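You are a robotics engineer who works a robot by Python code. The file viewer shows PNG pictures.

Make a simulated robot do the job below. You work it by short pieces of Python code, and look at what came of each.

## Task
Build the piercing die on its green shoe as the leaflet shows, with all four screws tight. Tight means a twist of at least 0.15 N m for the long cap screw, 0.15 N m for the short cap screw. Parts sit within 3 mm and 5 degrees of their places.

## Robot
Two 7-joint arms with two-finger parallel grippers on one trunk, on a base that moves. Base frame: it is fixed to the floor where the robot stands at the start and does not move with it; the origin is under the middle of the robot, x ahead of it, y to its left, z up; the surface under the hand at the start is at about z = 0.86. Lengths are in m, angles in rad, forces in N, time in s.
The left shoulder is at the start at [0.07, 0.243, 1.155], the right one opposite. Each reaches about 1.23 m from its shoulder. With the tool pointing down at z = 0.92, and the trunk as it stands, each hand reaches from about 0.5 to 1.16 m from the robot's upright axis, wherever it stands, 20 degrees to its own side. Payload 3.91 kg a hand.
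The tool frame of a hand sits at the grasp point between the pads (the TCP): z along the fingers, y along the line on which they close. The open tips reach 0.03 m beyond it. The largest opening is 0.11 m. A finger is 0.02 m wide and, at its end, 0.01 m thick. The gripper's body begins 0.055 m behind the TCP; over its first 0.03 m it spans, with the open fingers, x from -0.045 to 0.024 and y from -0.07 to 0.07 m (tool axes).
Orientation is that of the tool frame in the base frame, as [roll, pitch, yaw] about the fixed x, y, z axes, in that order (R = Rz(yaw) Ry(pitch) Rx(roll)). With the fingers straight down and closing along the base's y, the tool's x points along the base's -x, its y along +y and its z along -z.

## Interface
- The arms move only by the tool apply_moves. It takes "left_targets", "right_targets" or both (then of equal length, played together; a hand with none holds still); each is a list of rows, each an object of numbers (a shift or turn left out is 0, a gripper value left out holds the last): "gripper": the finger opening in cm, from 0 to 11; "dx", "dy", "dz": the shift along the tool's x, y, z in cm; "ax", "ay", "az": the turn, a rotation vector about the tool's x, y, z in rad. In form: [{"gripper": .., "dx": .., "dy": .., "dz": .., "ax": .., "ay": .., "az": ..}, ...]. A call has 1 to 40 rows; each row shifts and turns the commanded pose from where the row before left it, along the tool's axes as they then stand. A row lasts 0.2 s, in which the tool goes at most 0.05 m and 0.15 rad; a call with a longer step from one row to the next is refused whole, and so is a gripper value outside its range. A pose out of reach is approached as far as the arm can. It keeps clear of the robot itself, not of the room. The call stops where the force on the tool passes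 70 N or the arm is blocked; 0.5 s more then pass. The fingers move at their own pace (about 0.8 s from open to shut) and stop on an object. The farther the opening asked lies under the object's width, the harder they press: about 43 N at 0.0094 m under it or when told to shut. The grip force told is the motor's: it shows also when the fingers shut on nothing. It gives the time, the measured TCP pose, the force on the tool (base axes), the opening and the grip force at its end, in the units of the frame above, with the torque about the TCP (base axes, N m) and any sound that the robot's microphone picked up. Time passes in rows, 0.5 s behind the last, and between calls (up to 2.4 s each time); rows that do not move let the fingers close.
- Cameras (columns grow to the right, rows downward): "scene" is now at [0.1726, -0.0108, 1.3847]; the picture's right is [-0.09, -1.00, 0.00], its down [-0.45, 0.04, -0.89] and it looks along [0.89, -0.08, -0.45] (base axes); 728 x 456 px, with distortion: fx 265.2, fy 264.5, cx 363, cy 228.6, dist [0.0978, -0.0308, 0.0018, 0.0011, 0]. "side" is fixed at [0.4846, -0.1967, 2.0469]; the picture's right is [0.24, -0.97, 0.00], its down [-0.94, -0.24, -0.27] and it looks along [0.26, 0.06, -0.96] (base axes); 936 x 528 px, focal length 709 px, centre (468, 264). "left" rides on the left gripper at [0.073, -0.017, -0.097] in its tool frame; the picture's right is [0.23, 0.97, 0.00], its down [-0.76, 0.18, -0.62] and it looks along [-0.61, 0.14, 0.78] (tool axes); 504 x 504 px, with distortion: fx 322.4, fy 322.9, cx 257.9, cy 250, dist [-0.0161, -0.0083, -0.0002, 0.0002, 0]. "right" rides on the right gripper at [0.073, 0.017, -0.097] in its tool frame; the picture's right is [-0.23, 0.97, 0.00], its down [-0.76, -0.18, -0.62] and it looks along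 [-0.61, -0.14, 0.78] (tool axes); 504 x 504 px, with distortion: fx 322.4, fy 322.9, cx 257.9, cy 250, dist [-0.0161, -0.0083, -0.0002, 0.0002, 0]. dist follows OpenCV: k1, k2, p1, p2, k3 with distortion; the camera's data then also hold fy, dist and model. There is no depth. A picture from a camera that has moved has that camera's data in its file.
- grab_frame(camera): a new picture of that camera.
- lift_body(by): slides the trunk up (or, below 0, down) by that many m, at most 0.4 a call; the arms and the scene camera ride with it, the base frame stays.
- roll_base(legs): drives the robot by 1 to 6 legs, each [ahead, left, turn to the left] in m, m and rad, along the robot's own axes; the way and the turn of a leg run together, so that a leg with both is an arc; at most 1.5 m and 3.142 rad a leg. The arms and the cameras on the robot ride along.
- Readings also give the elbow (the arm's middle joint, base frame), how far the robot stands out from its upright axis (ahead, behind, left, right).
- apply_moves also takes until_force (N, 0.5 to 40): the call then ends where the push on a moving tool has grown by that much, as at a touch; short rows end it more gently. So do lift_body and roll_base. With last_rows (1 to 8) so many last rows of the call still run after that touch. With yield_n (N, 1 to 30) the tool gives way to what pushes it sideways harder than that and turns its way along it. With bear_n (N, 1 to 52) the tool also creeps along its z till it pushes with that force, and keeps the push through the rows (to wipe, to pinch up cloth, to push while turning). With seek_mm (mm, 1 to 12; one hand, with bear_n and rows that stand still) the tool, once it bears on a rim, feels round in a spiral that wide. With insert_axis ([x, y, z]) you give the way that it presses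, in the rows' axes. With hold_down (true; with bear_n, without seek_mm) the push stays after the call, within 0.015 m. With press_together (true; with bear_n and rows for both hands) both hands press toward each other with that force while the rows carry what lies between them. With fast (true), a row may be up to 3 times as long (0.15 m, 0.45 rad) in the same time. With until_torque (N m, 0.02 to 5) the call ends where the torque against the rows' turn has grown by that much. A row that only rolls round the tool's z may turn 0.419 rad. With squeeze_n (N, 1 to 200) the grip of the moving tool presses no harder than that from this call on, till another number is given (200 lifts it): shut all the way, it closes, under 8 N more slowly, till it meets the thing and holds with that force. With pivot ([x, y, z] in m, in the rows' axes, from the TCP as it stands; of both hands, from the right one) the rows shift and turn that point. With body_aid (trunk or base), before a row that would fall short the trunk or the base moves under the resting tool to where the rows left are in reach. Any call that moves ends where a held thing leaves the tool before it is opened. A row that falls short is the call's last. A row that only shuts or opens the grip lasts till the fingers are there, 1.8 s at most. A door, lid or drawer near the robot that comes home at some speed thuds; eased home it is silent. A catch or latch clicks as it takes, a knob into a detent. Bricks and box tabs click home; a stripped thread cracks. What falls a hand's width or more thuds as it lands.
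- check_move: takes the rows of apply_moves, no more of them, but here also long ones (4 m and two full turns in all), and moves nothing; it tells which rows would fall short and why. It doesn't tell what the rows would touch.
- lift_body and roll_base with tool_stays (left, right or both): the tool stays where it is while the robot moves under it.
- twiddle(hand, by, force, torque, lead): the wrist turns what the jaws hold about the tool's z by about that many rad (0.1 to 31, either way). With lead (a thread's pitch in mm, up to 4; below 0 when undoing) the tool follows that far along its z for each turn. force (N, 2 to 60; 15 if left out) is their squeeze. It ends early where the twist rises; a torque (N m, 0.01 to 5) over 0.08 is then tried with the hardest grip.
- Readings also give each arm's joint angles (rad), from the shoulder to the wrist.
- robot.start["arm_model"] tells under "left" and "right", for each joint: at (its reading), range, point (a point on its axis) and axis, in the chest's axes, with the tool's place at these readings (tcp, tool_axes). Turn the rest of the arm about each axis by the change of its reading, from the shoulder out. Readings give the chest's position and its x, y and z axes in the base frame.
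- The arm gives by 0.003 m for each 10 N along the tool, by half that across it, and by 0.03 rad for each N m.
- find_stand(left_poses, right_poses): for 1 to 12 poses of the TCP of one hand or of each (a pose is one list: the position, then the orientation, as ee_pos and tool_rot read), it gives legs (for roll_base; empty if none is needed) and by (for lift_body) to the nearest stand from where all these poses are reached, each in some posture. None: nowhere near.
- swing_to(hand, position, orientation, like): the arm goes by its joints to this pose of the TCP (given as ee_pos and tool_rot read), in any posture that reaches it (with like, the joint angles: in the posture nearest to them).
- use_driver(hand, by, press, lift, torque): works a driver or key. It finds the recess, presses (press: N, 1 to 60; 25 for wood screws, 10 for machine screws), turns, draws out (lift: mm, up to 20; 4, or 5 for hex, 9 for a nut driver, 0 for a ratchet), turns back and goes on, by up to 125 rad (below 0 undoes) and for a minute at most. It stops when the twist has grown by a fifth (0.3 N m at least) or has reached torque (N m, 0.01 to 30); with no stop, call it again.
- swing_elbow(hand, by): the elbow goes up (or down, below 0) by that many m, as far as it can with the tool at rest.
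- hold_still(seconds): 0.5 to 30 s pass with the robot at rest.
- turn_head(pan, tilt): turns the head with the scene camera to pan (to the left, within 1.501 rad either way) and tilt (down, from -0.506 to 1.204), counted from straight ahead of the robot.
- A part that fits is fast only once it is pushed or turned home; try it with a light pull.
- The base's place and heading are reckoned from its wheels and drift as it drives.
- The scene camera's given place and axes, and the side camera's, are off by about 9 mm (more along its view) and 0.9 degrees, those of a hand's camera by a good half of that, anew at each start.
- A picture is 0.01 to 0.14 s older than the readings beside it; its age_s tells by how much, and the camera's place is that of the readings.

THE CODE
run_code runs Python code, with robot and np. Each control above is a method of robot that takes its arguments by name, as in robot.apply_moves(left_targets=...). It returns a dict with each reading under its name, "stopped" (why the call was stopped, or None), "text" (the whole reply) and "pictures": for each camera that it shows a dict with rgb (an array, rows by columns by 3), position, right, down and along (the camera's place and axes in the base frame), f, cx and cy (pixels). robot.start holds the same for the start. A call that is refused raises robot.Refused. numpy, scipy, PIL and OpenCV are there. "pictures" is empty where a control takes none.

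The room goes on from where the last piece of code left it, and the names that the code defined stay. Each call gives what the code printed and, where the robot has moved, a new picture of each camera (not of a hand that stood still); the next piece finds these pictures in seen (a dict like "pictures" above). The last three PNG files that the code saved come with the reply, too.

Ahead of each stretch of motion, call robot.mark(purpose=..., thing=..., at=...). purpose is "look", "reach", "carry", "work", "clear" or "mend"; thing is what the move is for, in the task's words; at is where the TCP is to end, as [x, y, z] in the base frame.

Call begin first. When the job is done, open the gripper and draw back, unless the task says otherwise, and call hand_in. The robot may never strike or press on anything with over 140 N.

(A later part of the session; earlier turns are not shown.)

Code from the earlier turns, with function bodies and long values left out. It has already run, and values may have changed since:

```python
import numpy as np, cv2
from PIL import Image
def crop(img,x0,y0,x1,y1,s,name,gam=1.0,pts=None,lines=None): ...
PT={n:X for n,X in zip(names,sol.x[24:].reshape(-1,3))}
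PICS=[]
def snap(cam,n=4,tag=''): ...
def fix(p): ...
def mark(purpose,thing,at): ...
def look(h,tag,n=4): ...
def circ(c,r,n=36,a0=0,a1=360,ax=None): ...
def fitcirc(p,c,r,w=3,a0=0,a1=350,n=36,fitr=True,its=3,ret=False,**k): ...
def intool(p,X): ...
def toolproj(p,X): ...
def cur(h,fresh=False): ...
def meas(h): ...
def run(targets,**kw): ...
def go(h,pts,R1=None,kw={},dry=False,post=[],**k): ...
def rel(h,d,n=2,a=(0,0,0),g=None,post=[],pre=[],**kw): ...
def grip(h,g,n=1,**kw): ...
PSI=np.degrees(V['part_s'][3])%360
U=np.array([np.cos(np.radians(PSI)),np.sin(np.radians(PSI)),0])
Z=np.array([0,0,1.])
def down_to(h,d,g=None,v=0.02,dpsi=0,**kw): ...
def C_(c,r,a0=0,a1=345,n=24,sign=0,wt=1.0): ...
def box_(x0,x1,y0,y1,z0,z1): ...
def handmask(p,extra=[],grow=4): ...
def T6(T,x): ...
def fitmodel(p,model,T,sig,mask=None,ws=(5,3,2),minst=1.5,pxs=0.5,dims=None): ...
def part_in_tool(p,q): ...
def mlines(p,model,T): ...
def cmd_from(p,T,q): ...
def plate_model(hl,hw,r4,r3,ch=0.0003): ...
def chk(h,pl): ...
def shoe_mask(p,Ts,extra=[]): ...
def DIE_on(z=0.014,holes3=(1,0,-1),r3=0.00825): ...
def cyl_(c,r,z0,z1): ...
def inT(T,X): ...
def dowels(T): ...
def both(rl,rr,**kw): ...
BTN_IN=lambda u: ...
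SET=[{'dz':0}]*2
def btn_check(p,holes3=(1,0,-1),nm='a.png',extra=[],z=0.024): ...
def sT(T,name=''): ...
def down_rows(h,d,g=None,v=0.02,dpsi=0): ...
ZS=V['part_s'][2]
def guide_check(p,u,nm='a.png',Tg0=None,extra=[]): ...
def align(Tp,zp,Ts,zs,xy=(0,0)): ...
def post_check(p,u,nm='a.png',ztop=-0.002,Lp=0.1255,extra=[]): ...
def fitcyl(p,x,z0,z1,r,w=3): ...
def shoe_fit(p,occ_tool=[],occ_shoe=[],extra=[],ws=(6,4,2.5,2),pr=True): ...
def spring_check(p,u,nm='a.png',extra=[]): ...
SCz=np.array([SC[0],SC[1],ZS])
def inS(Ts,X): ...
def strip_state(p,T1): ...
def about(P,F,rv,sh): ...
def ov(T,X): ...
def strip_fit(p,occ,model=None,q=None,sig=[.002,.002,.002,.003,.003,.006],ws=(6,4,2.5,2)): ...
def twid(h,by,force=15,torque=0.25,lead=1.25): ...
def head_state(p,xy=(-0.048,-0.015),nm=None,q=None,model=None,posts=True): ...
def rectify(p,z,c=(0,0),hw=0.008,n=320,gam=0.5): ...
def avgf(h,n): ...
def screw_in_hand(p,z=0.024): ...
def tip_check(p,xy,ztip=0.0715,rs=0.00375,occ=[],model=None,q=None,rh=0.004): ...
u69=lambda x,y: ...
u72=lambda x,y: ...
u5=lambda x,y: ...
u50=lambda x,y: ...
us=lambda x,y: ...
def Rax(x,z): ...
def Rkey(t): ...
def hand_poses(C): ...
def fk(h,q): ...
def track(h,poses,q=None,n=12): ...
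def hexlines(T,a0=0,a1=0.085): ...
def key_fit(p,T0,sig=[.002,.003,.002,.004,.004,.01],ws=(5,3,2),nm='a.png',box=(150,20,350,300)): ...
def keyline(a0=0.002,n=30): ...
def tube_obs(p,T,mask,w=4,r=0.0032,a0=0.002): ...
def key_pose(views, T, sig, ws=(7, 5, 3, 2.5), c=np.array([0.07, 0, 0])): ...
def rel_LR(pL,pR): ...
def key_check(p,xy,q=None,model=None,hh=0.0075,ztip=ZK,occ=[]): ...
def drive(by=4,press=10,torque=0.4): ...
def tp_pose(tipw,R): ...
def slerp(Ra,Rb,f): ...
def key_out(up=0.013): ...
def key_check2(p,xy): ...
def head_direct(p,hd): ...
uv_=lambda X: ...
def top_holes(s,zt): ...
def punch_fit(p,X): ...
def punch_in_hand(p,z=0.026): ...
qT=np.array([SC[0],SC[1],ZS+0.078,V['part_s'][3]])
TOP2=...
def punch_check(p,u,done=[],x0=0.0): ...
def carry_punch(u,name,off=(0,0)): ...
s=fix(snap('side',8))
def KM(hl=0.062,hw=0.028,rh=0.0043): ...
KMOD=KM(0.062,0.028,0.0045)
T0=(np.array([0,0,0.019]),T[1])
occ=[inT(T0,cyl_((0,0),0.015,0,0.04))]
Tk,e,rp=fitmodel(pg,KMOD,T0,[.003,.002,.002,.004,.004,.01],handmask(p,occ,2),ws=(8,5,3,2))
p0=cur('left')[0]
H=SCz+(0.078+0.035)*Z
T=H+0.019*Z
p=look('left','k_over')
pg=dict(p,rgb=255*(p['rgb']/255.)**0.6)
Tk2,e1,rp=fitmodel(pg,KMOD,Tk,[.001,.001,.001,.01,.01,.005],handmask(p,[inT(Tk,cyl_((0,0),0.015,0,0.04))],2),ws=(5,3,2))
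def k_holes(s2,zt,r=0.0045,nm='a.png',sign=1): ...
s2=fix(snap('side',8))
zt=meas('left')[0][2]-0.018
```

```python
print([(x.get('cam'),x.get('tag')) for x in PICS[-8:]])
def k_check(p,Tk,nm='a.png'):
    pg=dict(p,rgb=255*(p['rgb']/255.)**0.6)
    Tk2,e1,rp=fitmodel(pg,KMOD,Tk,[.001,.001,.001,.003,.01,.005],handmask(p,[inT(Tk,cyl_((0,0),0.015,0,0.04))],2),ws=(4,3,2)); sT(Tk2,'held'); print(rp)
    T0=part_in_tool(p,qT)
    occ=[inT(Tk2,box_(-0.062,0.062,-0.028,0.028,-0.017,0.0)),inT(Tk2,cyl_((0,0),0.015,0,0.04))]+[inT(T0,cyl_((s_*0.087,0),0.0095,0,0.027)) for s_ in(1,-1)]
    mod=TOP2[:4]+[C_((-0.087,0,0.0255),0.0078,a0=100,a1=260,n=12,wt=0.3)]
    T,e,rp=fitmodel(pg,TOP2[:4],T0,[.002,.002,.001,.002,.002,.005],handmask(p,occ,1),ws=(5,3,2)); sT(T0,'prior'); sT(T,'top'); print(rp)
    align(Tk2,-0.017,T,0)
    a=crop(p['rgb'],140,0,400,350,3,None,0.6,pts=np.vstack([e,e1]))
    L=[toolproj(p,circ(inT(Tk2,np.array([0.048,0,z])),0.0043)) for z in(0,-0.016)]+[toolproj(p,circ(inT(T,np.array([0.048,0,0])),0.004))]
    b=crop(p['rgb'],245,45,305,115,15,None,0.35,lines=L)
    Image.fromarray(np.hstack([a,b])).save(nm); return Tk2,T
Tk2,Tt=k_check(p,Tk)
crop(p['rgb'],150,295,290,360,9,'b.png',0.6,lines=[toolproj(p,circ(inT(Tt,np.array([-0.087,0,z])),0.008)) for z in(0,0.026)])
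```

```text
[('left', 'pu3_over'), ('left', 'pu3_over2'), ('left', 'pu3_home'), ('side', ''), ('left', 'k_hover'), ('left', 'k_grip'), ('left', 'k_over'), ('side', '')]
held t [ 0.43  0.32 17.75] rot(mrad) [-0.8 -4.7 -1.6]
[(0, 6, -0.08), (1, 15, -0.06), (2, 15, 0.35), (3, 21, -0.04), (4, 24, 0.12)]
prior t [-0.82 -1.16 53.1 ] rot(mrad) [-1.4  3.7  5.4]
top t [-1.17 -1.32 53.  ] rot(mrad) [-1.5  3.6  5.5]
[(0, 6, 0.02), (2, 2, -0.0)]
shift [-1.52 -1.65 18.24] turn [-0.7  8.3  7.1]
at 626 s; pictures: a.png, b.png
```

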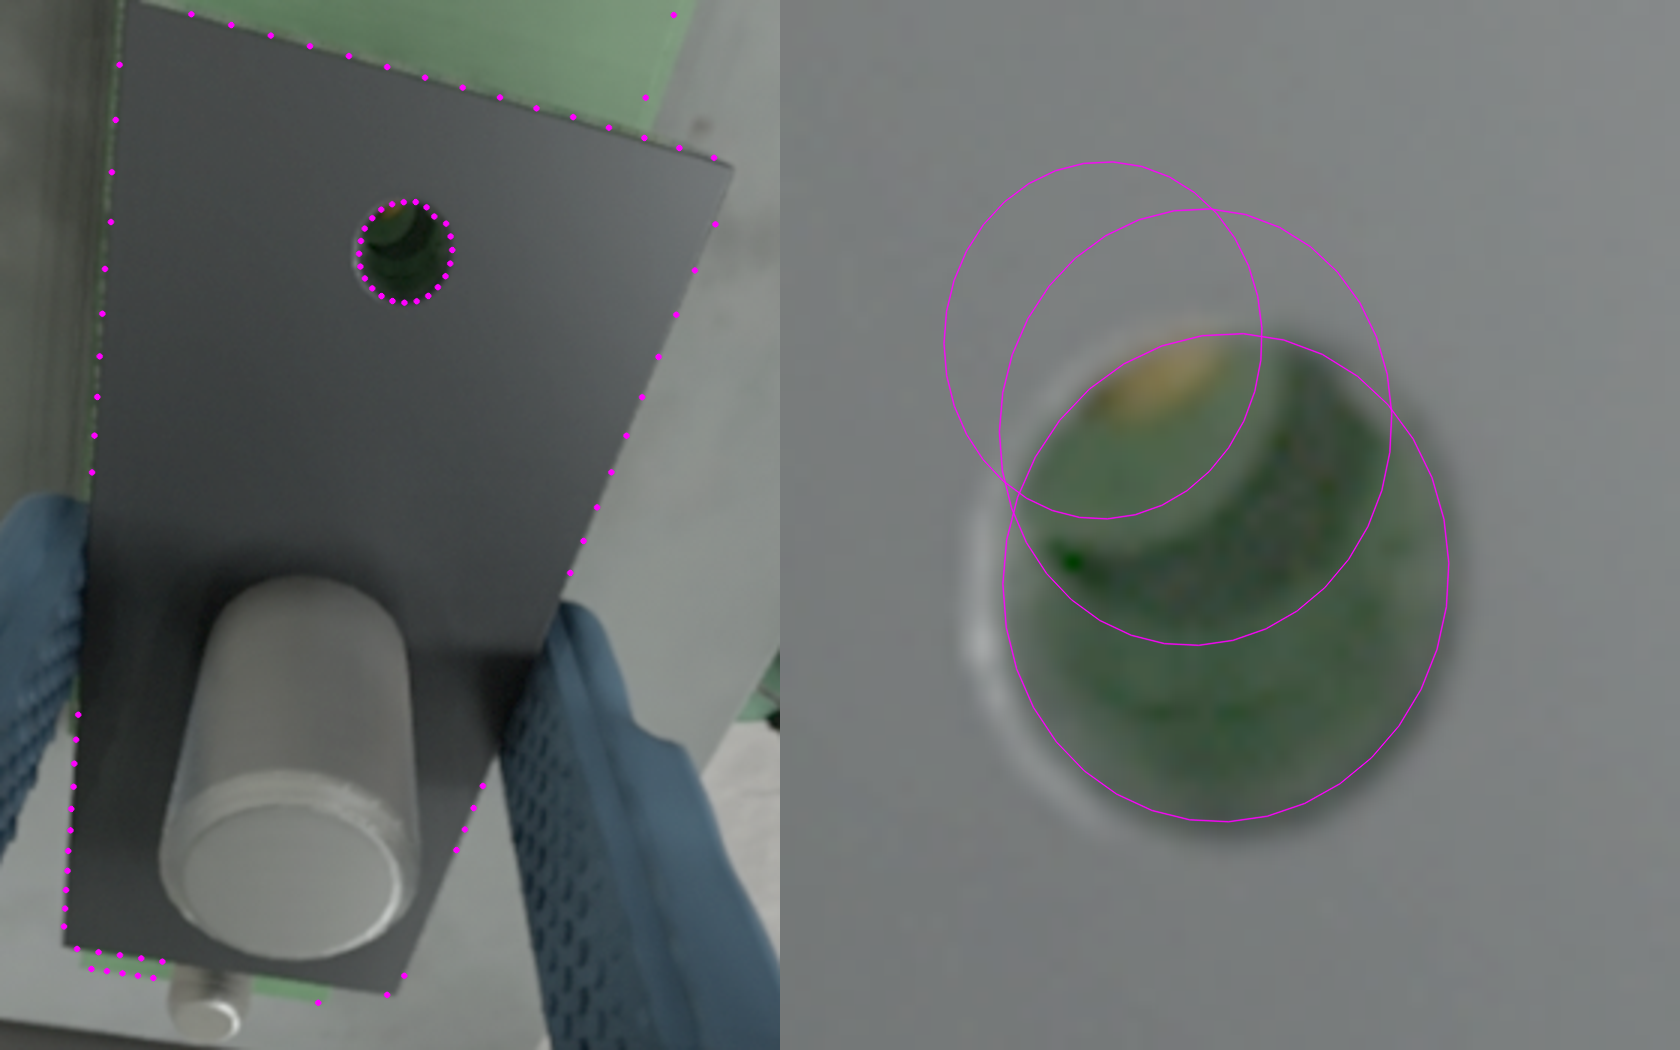

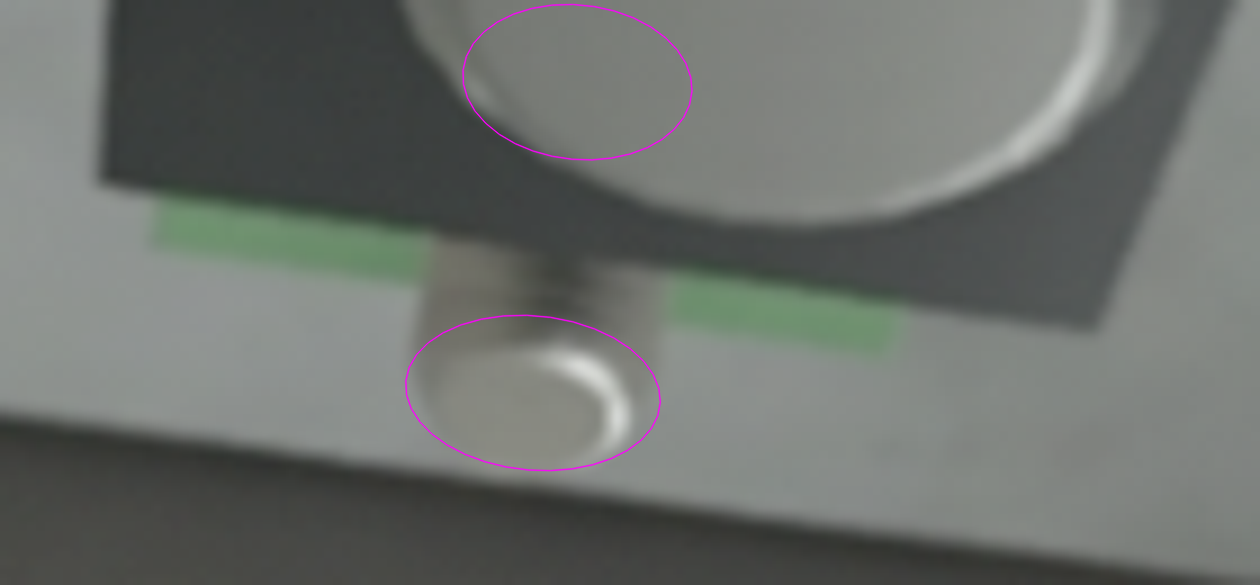

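```python
r=rel('left',[-0.001,-0.001,0.008],4,a=(0,0.003,0.005),post=SET)
p=look('left','k_over2'); Tk2,Tt=k_check(p,Tk2)
s2=fix(snap('side',8)); kh=k_holes(s2,meas('left')[0][2]-0.018,nm='b.png')
```

```text
>> left_mean force: [0.19, -0.06, -10.65] | right_mean force: [0.35, -0.11, -0.4] | stops so far: 1, the hardest at 104 N
left t=627.3 p=[ 703.3 -158.8 1008.8] psi=280.09 tilt=[-0.4 -2. ] err=[ 0.5 -2.9 -0.4] F=[0.0, 0.0, -10.2] M=[0.0, 0.0, 0.02] w=0.0559 g=43.2 q=[1.58, 0.26, -1.49, 2.01, -1.54, 1.64, 0.36]
held t [ 0.43  0.32 17.72] rot(mrad) [ 1.  -4.6 -1.6]
[(0, 6, -0.12), (1, 15, -0.08), (2, 15, 0.38), (3, 21, -0.02), (4, 24, 0.08)]
prior t [-2.03  1.   45.62] rot(mrad) [ 0.7 -1.9 -3.2]
top t [-2.03  0.27 45.66] rot(mrad) [ 0.7 -1.6  4. ]
[(2, 5, 0.08), (3, 2, -0.0)]
shift [-2.38 -0.03 10.94] turn [-0.3  3.1  5.7]
-1 hole [-46.2   -0.49 105.62] 5.07 0.76
1 hole [ 49.38   1.07 105.62] 7.4 0.15
at 627 s; pictures: scene, left, side, a.png, b.png
```

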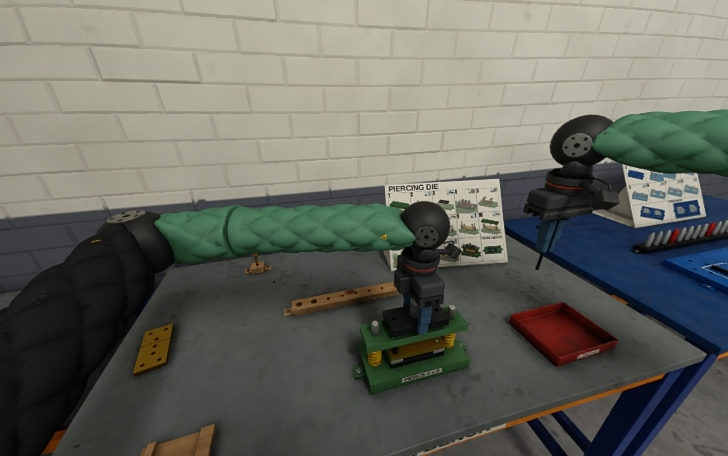

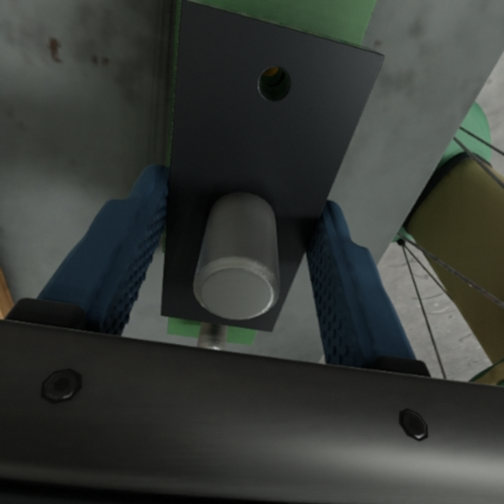

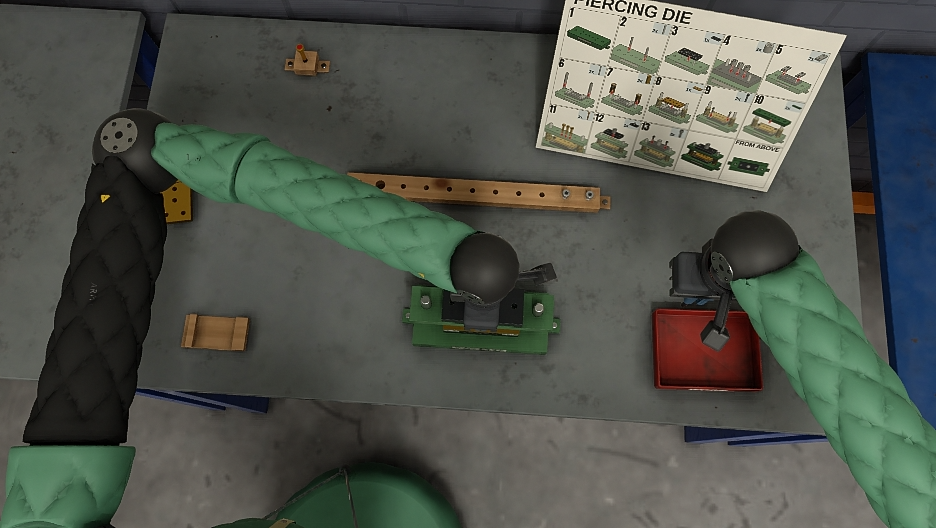

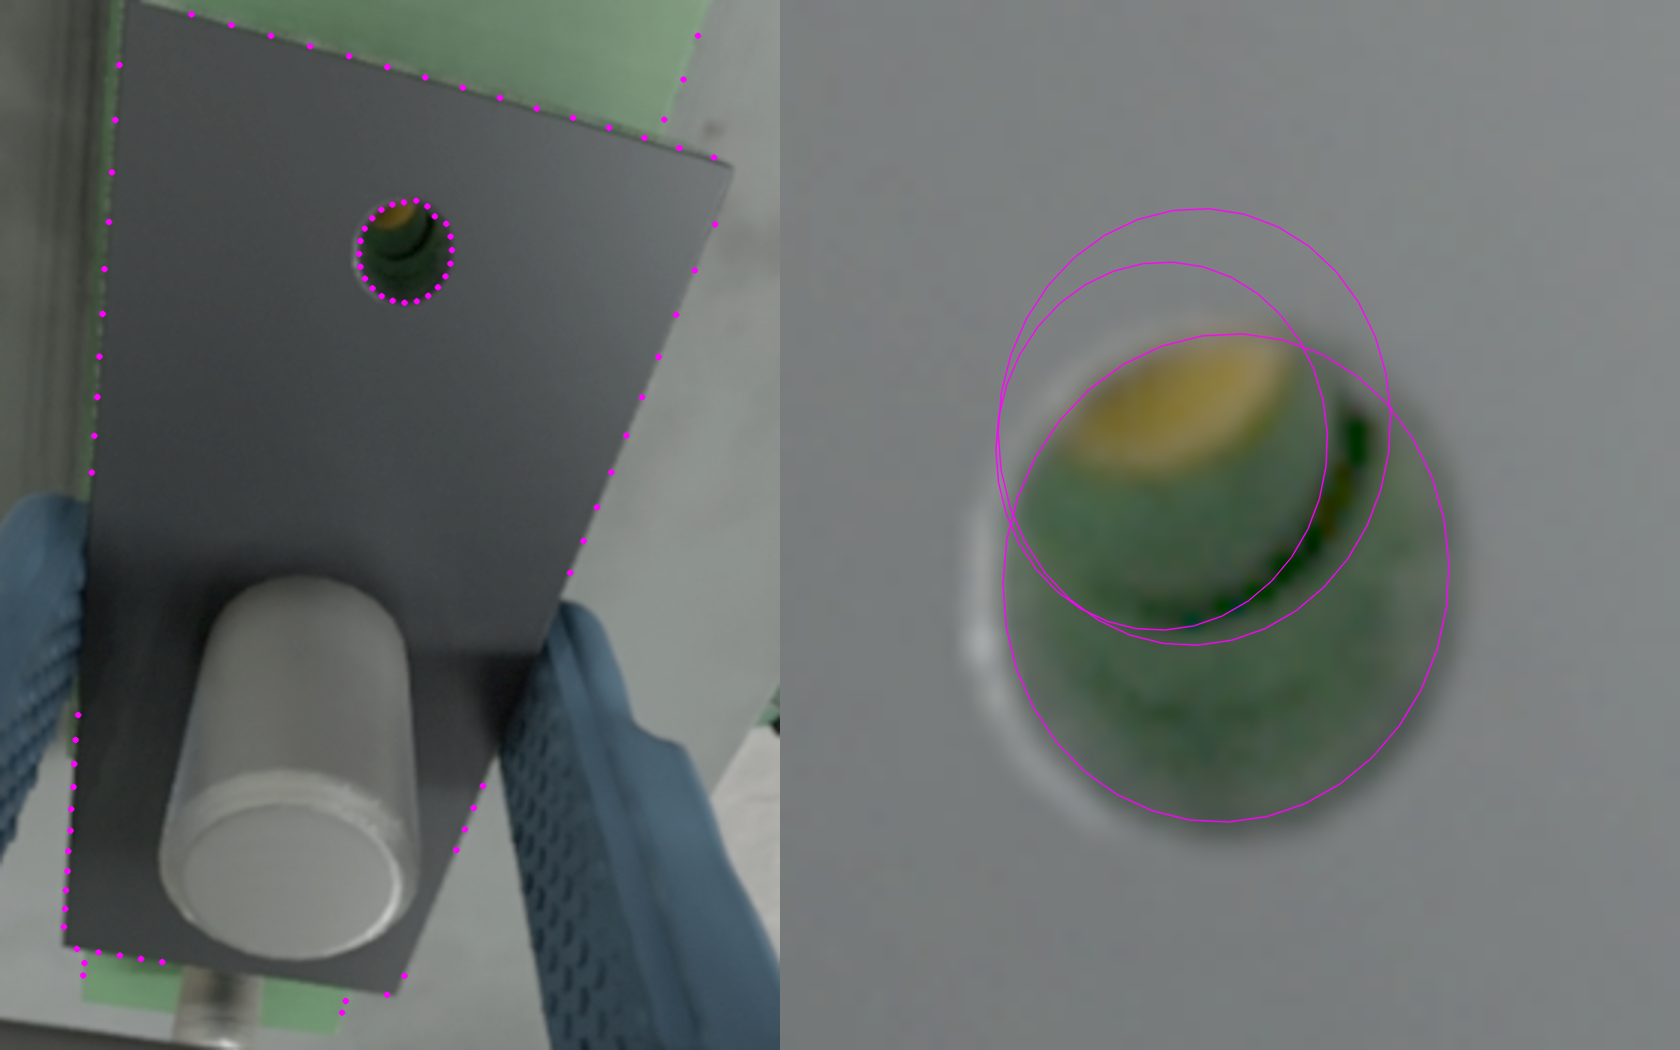

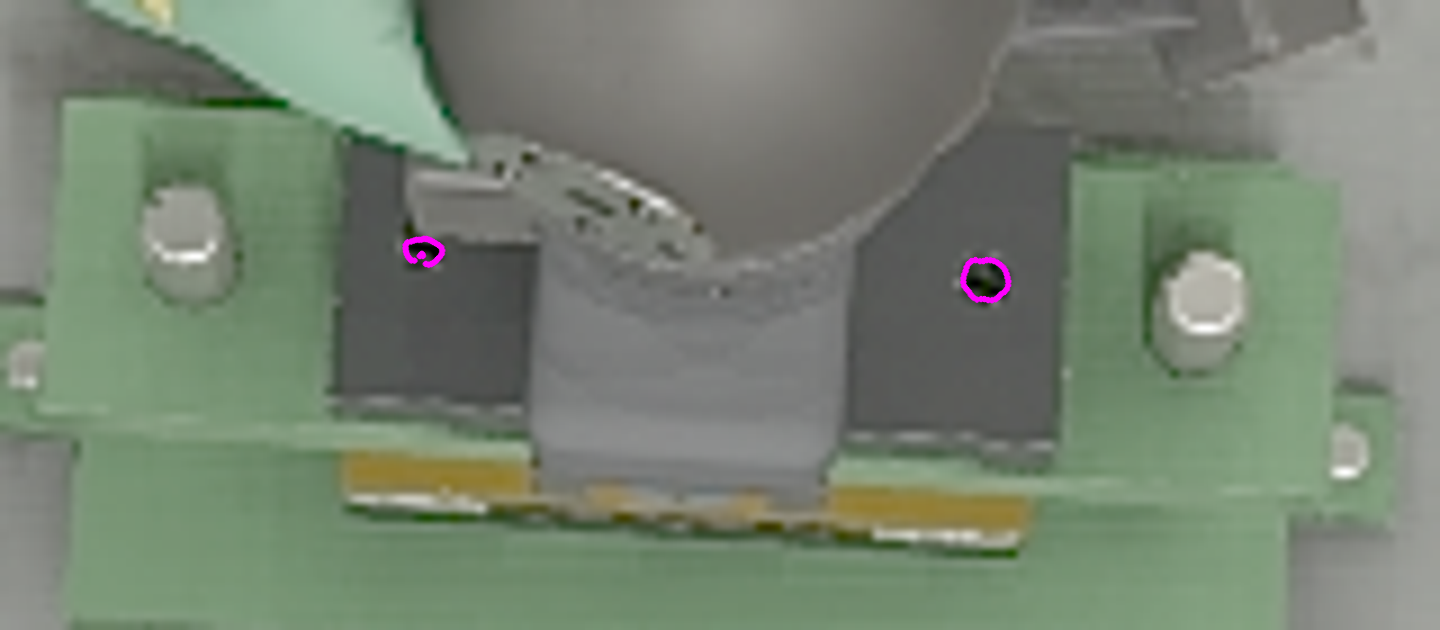

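```python
r=rel('left',[-0.0005,0.0,0.0025],2,a=(0,0.001,0.004),post=SET)
p=look('left','k_over3'); Tk2,Tt=k_check(p,Tk2)
s2=fix(snap('side',8)); kh=k_holes(s2,meas('left')[0][2]-0.018,nm='b.png')
```

```text
>> left_mean force: [0.61, 0.64, -10.6] | right_mean force: [0.03, 0.31, -0.61] | stops so far: 1, the hardest at 104 N
left t=628.2 p=[ 703.9 -156.7 1005.8] psi=280.09 tilt=[-0.2 -1.1] err=[ 1.1 -1.3 -0.8] F=[0.7, -0.2, -10.9] M=[-0.01, 0.02, 0.0] w=0.0559 g=42.7 q=[1.58, 0.26, -1.49, 2.01, -1.54, 1.63, 0.36]
held t [ 0.43  0.33 17.74] rot(mrad) [ 2.7 -4.2 -1.7]
[(0, 6, -0.1), (1, 15, -0.07), (2, 15, 0.34), (3, 21, -0.03), (4, 24, 0.07)]
prior t [-0.03  1.88 42.68] rot(mrad) [ 0.4 -1.  -3.1]
top t [-0.02  0.08 43.23] rot(mrad) [ 0.4 -0.6  1.9]
[(2, 4, 0.1), (3, 2, 0.08)]
shift [-0.39 -0.2   8.49] turn [-2.3  3.5  3.5]
-1 hole [-48.13   0.39 102.68] 4.5 0.63
1 hole [ 49.21   0.99 102.68] 7.32 0.15
at 628 s; pictures: scene, side, a.png, b.png
```

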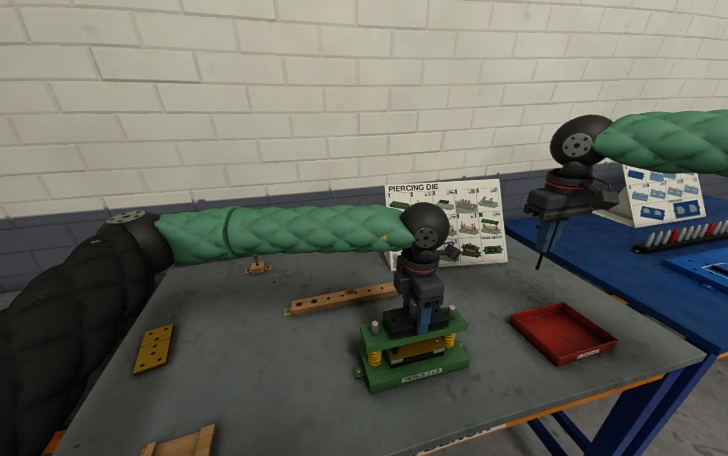

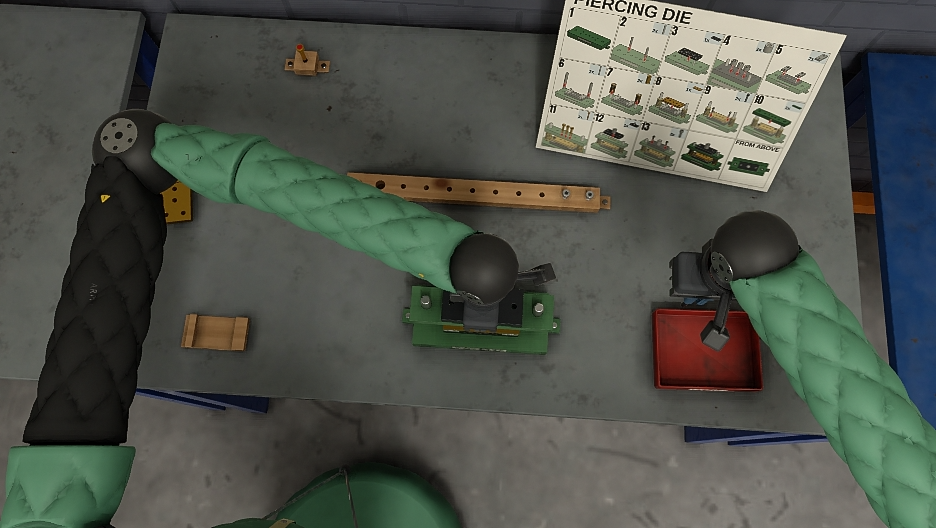

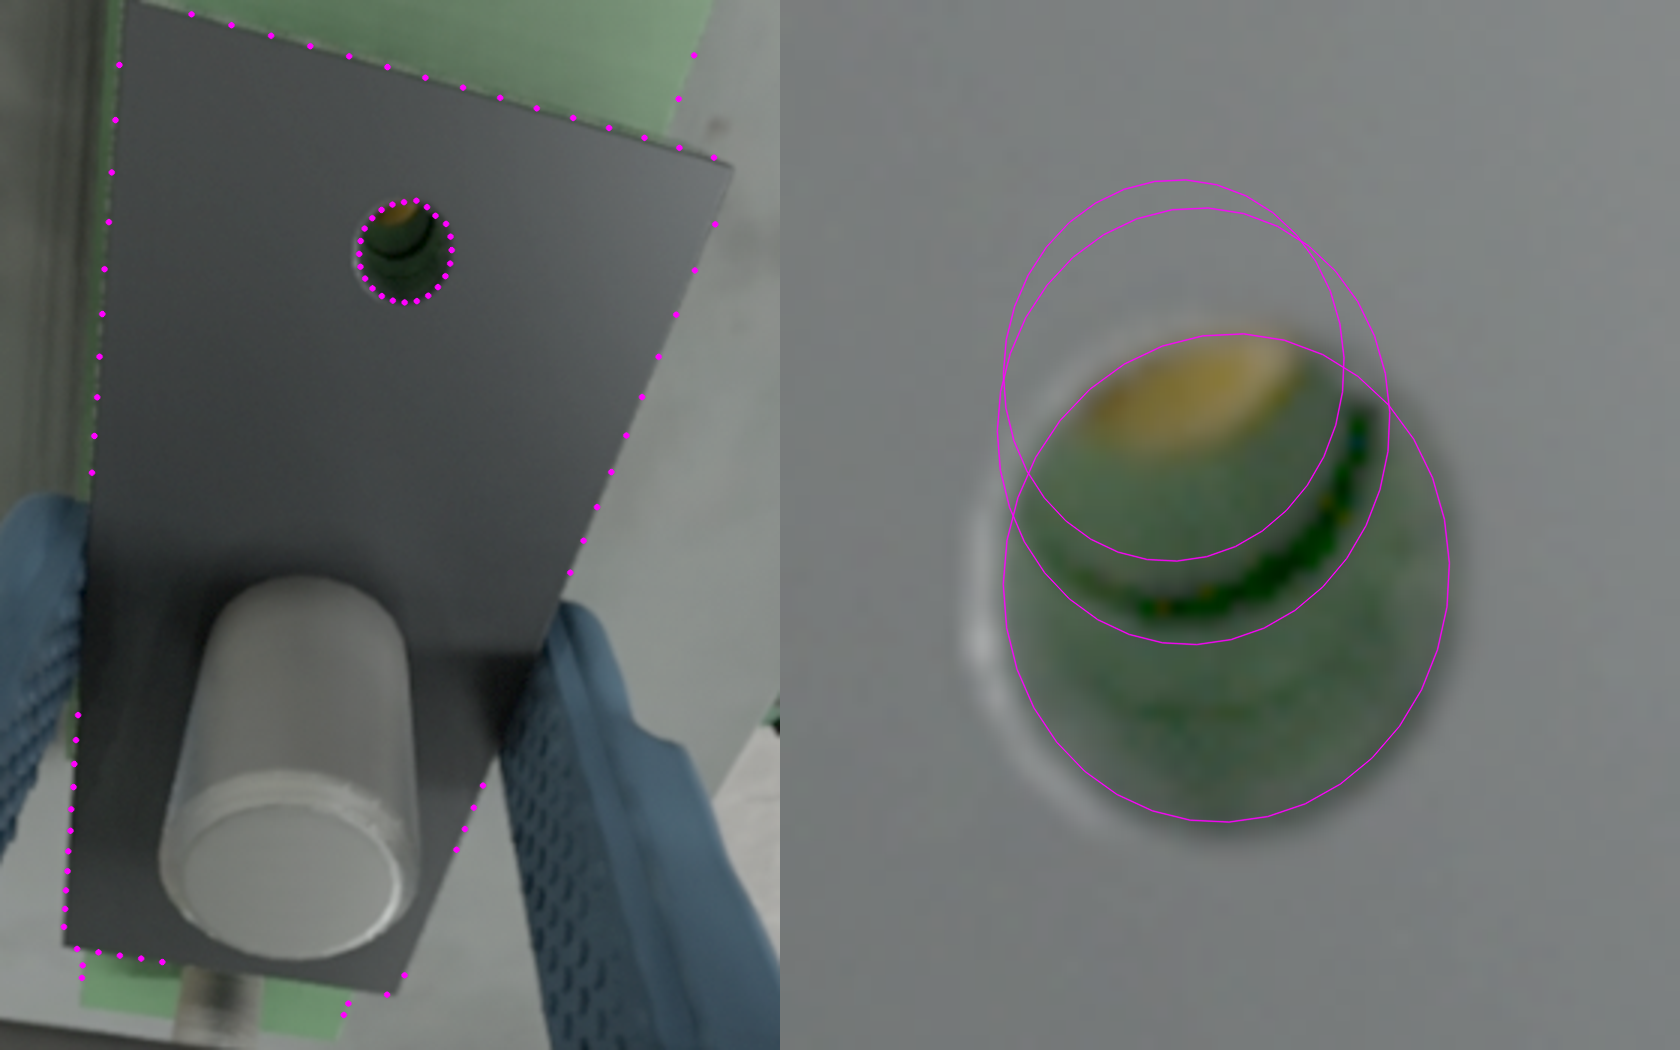

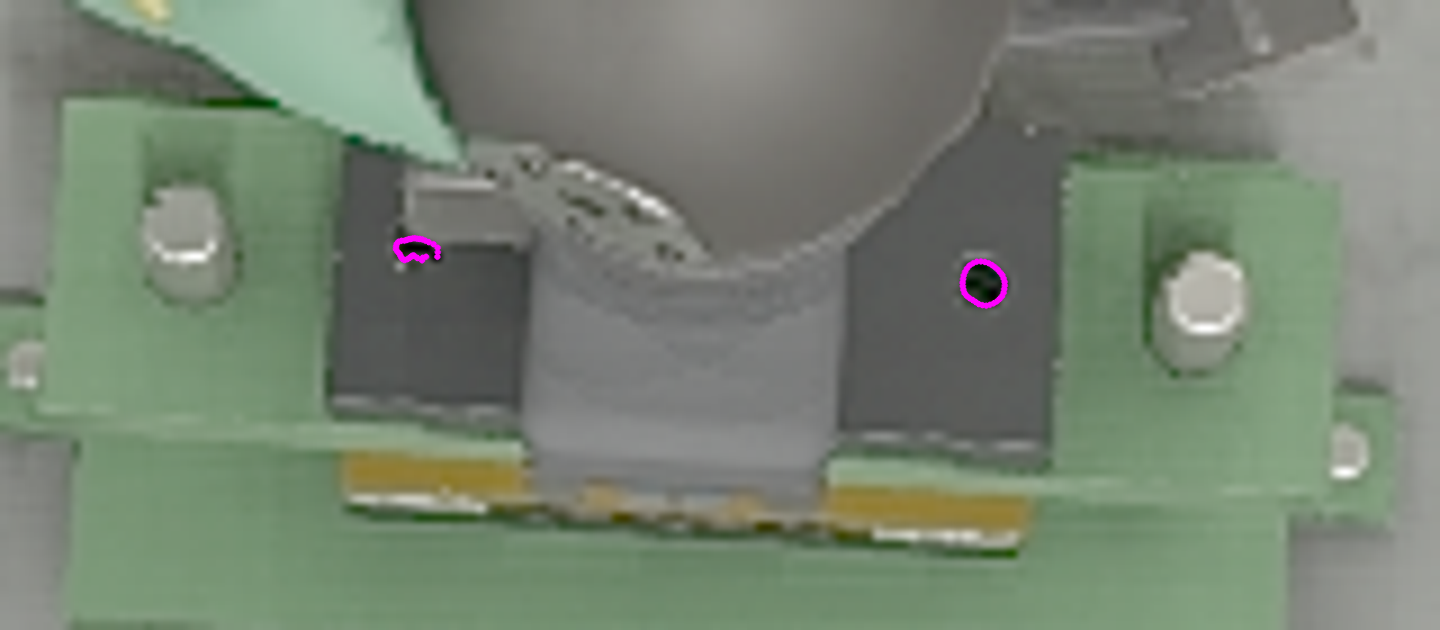

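```python
r=run({'left':[dict(dx=-0.04,dy=-0.01,dz=0.08,ay=0.002,az=0.002)]+[dict(dz=0.12)]*10},until_force=7)
p=look('left','k_down'); Tk2,Tt=k_check(p,Tk2)
s2=fix(snap('side',8)); kh=k_holes(s2,meas('left')[0][2]-0.018,nm='b.png')
```

```text
>> stops so far: 1, the hardest at 104 N | stopped in row 10 (left hand): the force on the tool changed by as much as was asked; the commanded pose now lies on the row's line, as far along as the tool got
left t=630.7 p=[ 702.4 -157.3  997.9] psi=279.99 tilt=[ 3.4 -1.7] err=[-0.3 -2.2  4. ] F=[0.4, 0.8, -7.8] M=[-0.09, -0.02, -0.01] w=0.0559 g=43.2 q=[1.57, 0.26, -1.5, 2.01, -1.55, 1.63, 0.36]
held t [ 0.41  0.33 17.77] rot(mrad) [ 4.6 -4.1 -0.7]
[(0, 6, -0.09), (1, 15, -0.0), (2, 15, 0.37), (3, 21, 0.05), (4, 24, 0.06)]
prior t [-0.41  0.5  34.73] rot(mrad) [-3.1 -2.3 -4.9]
top t [-0.42  0.48 36.1 ] rot(mrad) [-3.  -1.5  1.5]
[(2, 7, 0.17), (3, 4, 0.11)]
shift [-0.76  0.23  1.33] turn [-7.6  2.6  2.1]
-1 hole [-49.02   1.03  94.73] 4.82 0.43
1 hole [48.64  1.24 94.73] 7.6 0.19
at 631 s; pictures: scene, left, side, a.png, b.png
```

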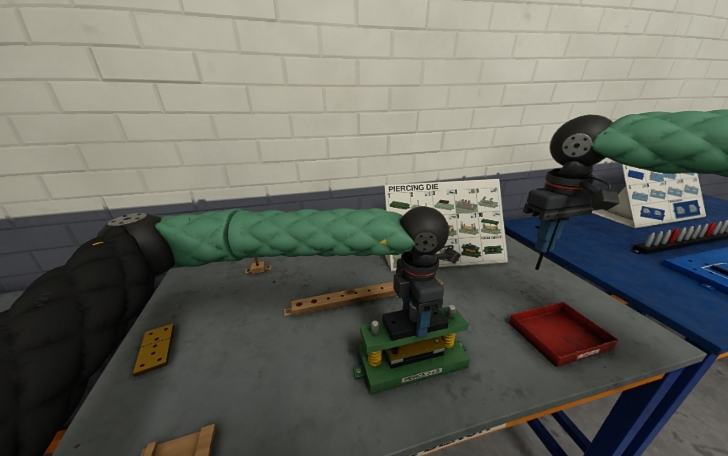

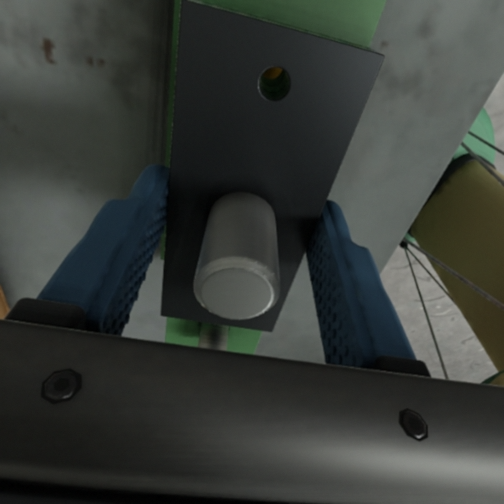

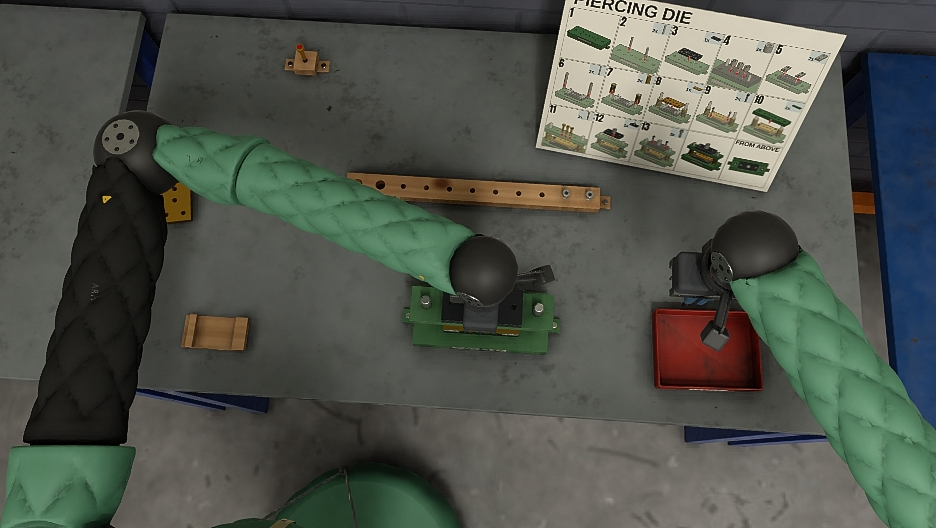

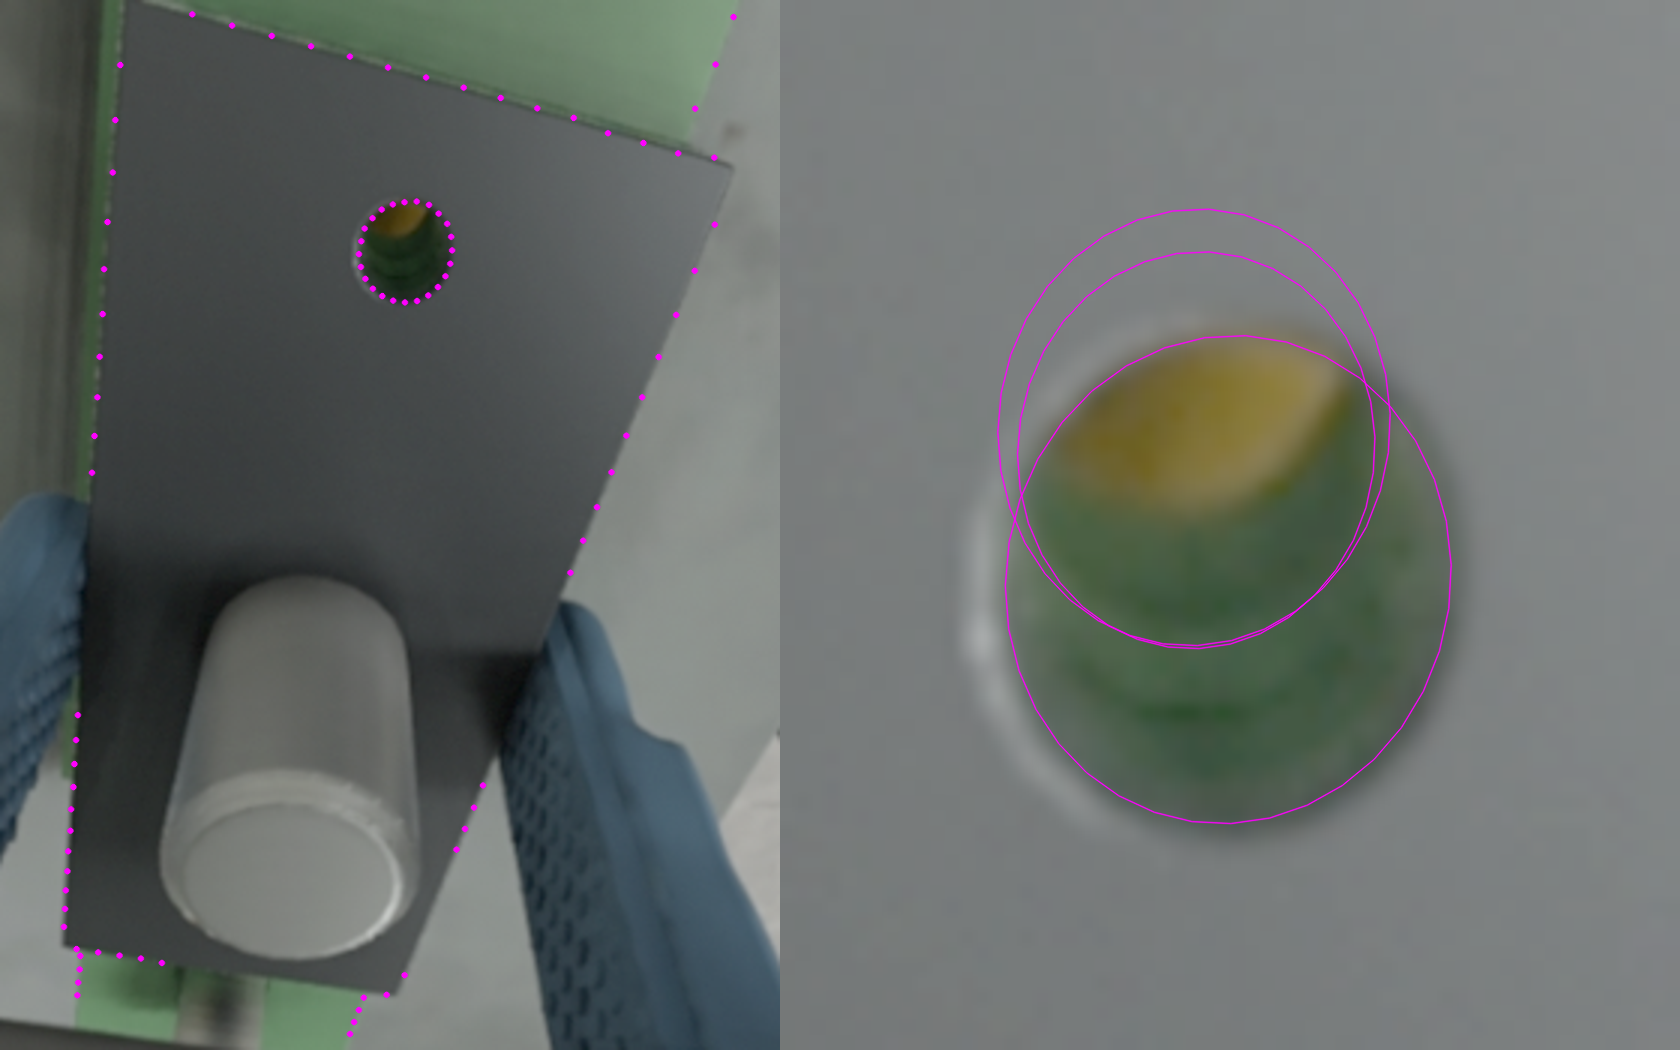

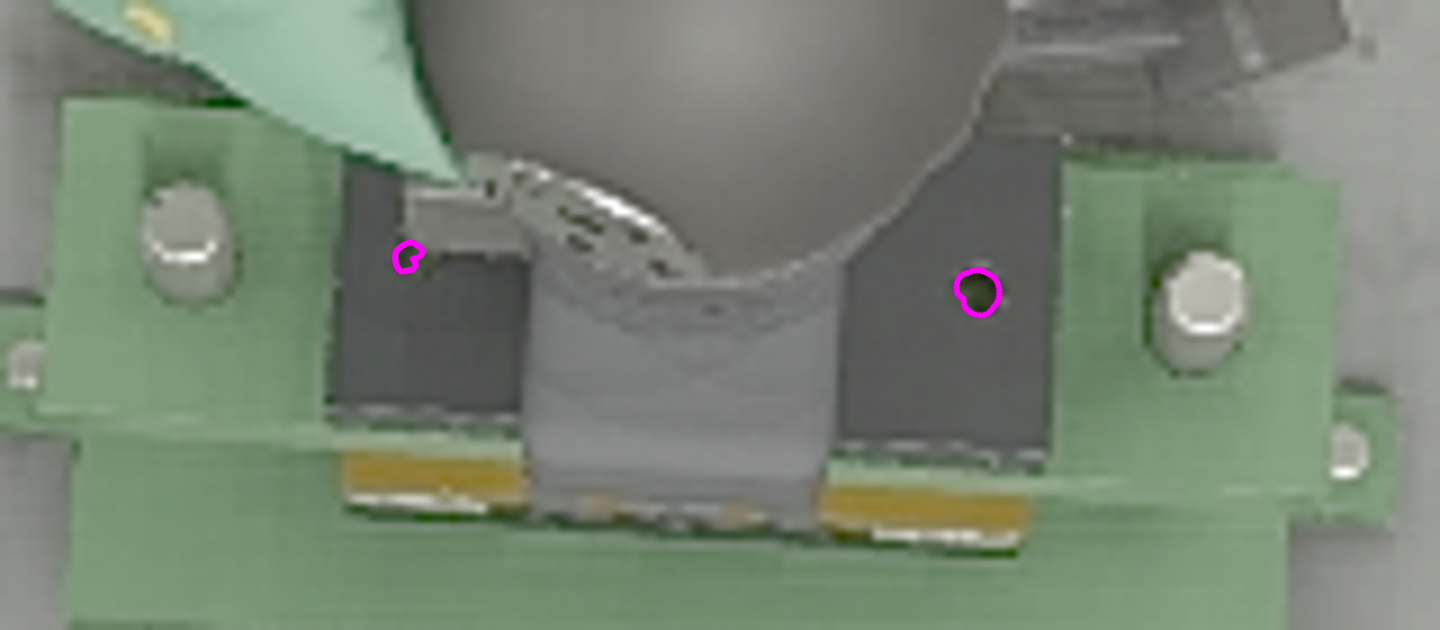

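```python
r=rel('left',[-0.0002,0,0.0014],2,post=[{'dz':0}])
mark('clear','black shank plate',cur('left')[0]+0.06*Z)
grip('left',7.0)
p0=cur('left')[0]; T=PT['ss1']+0.042*Z; print(PT['ss1'],PT['ss2'])
mark('reach','first short cap screw',PT['ss1']+0.024*Z)
r=go('left',[np.array([p0[0],p0[1],1.085]),np.array([T[0],T[1],1.02]),T],PSI,rad=[0.02,0.045],g=2.8,gs=0.4,post=SET)
p=look('left','ss1_hover')
pg=dict(p,rgb=255*(p['rgb']/255.)**1.0)
for nm in('ss1','ss2'):
    c,r_,e,ep=fitcirc(pg,PT[nm],0.0065,w=4,ret=True,a0=PSI+80,a1=PSI+280,n=24); print(nm,np.round(c*1000,2),'dia',round(r_*2000,2),round(e,2),'tool',np.round(intool(p,c)*1000,2))
crop(p['rgb'],180,40,320,240,6,'a.png',0.8)
s2=fix(snap('side',8)); kh=k_holes(s2,ZS+0.0955,nm='b.png')
```

```text
>> stops so far: 1, the hardest at 104 N
left t=631.3 p=[ 702.  -157.3  997.9] psi=280.02 tilt=[ 3.3 -1.9] err=[-0.7 -2.4  1.4] F=[0.1, -1.3, -4.6] M=[-0.36, -0.04, -0.05] w=0.0559 g=42.9 q=[1.57, 0.26, -1.5, 2.01, -1.55, 1.63, 0.36]
  >> left_mean force: [0.24, 0.25, -2.07] | right_mean force: [0.14, 0.24, -0.25] | stops so far: 1, the hardest at 104 N
left t=632.7 p=[ 701.5 -156.8  997.5] psi=280.04 tilt=[1.5 1.4] err=[-1.2 -1.9  1. ] F=[0.1, 0.8, -0.3] M=[0.02, 0.04, 0.0] w=0.07 g=0.1 q=[1.57, 0.26, -1.5, 2.01, -1.55, 1.63, 0.36]
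[ 0.9528 -0.2477  0.8917] [ 0.9589 -0.2882  0.8939]
  >> left_mean force: [-0.05, 0.02, -0.05] | right_mean force: [0.06, -0.06, -0.28] | stops so far: 1, the hardest at 104 N
left t=635.6 p=[ 953.3 -248.5  935. ] psi=280.33 tilt=[2.8 0.9] err=[ 0.5 -0.9  1.3] F=[-0.3, -0.1, 0.1] M=[-0.03, -0.01, -0.01] w=0.0285 g=0.0 q=[1.52, 0.03, -1.55, 1.3, -1.63, 1.57, -0.13]
ss1 [ 953.26 -249.39  891.73] dia 12.63 0.36 tool [ 0.85  0.28 43.25]
ss2 [ 959.88 -287.71  893.91] dia 12.97 0.09 tool [39.74  0.62 41.05]
-1 hole [-47.57   1.12  95.5 ] 7.83 0.14
1 hole [48.46  0.91 95.5 ] 7.91 0.16
at 636 s; pictures: scene, left, side, a.png, b.png
```

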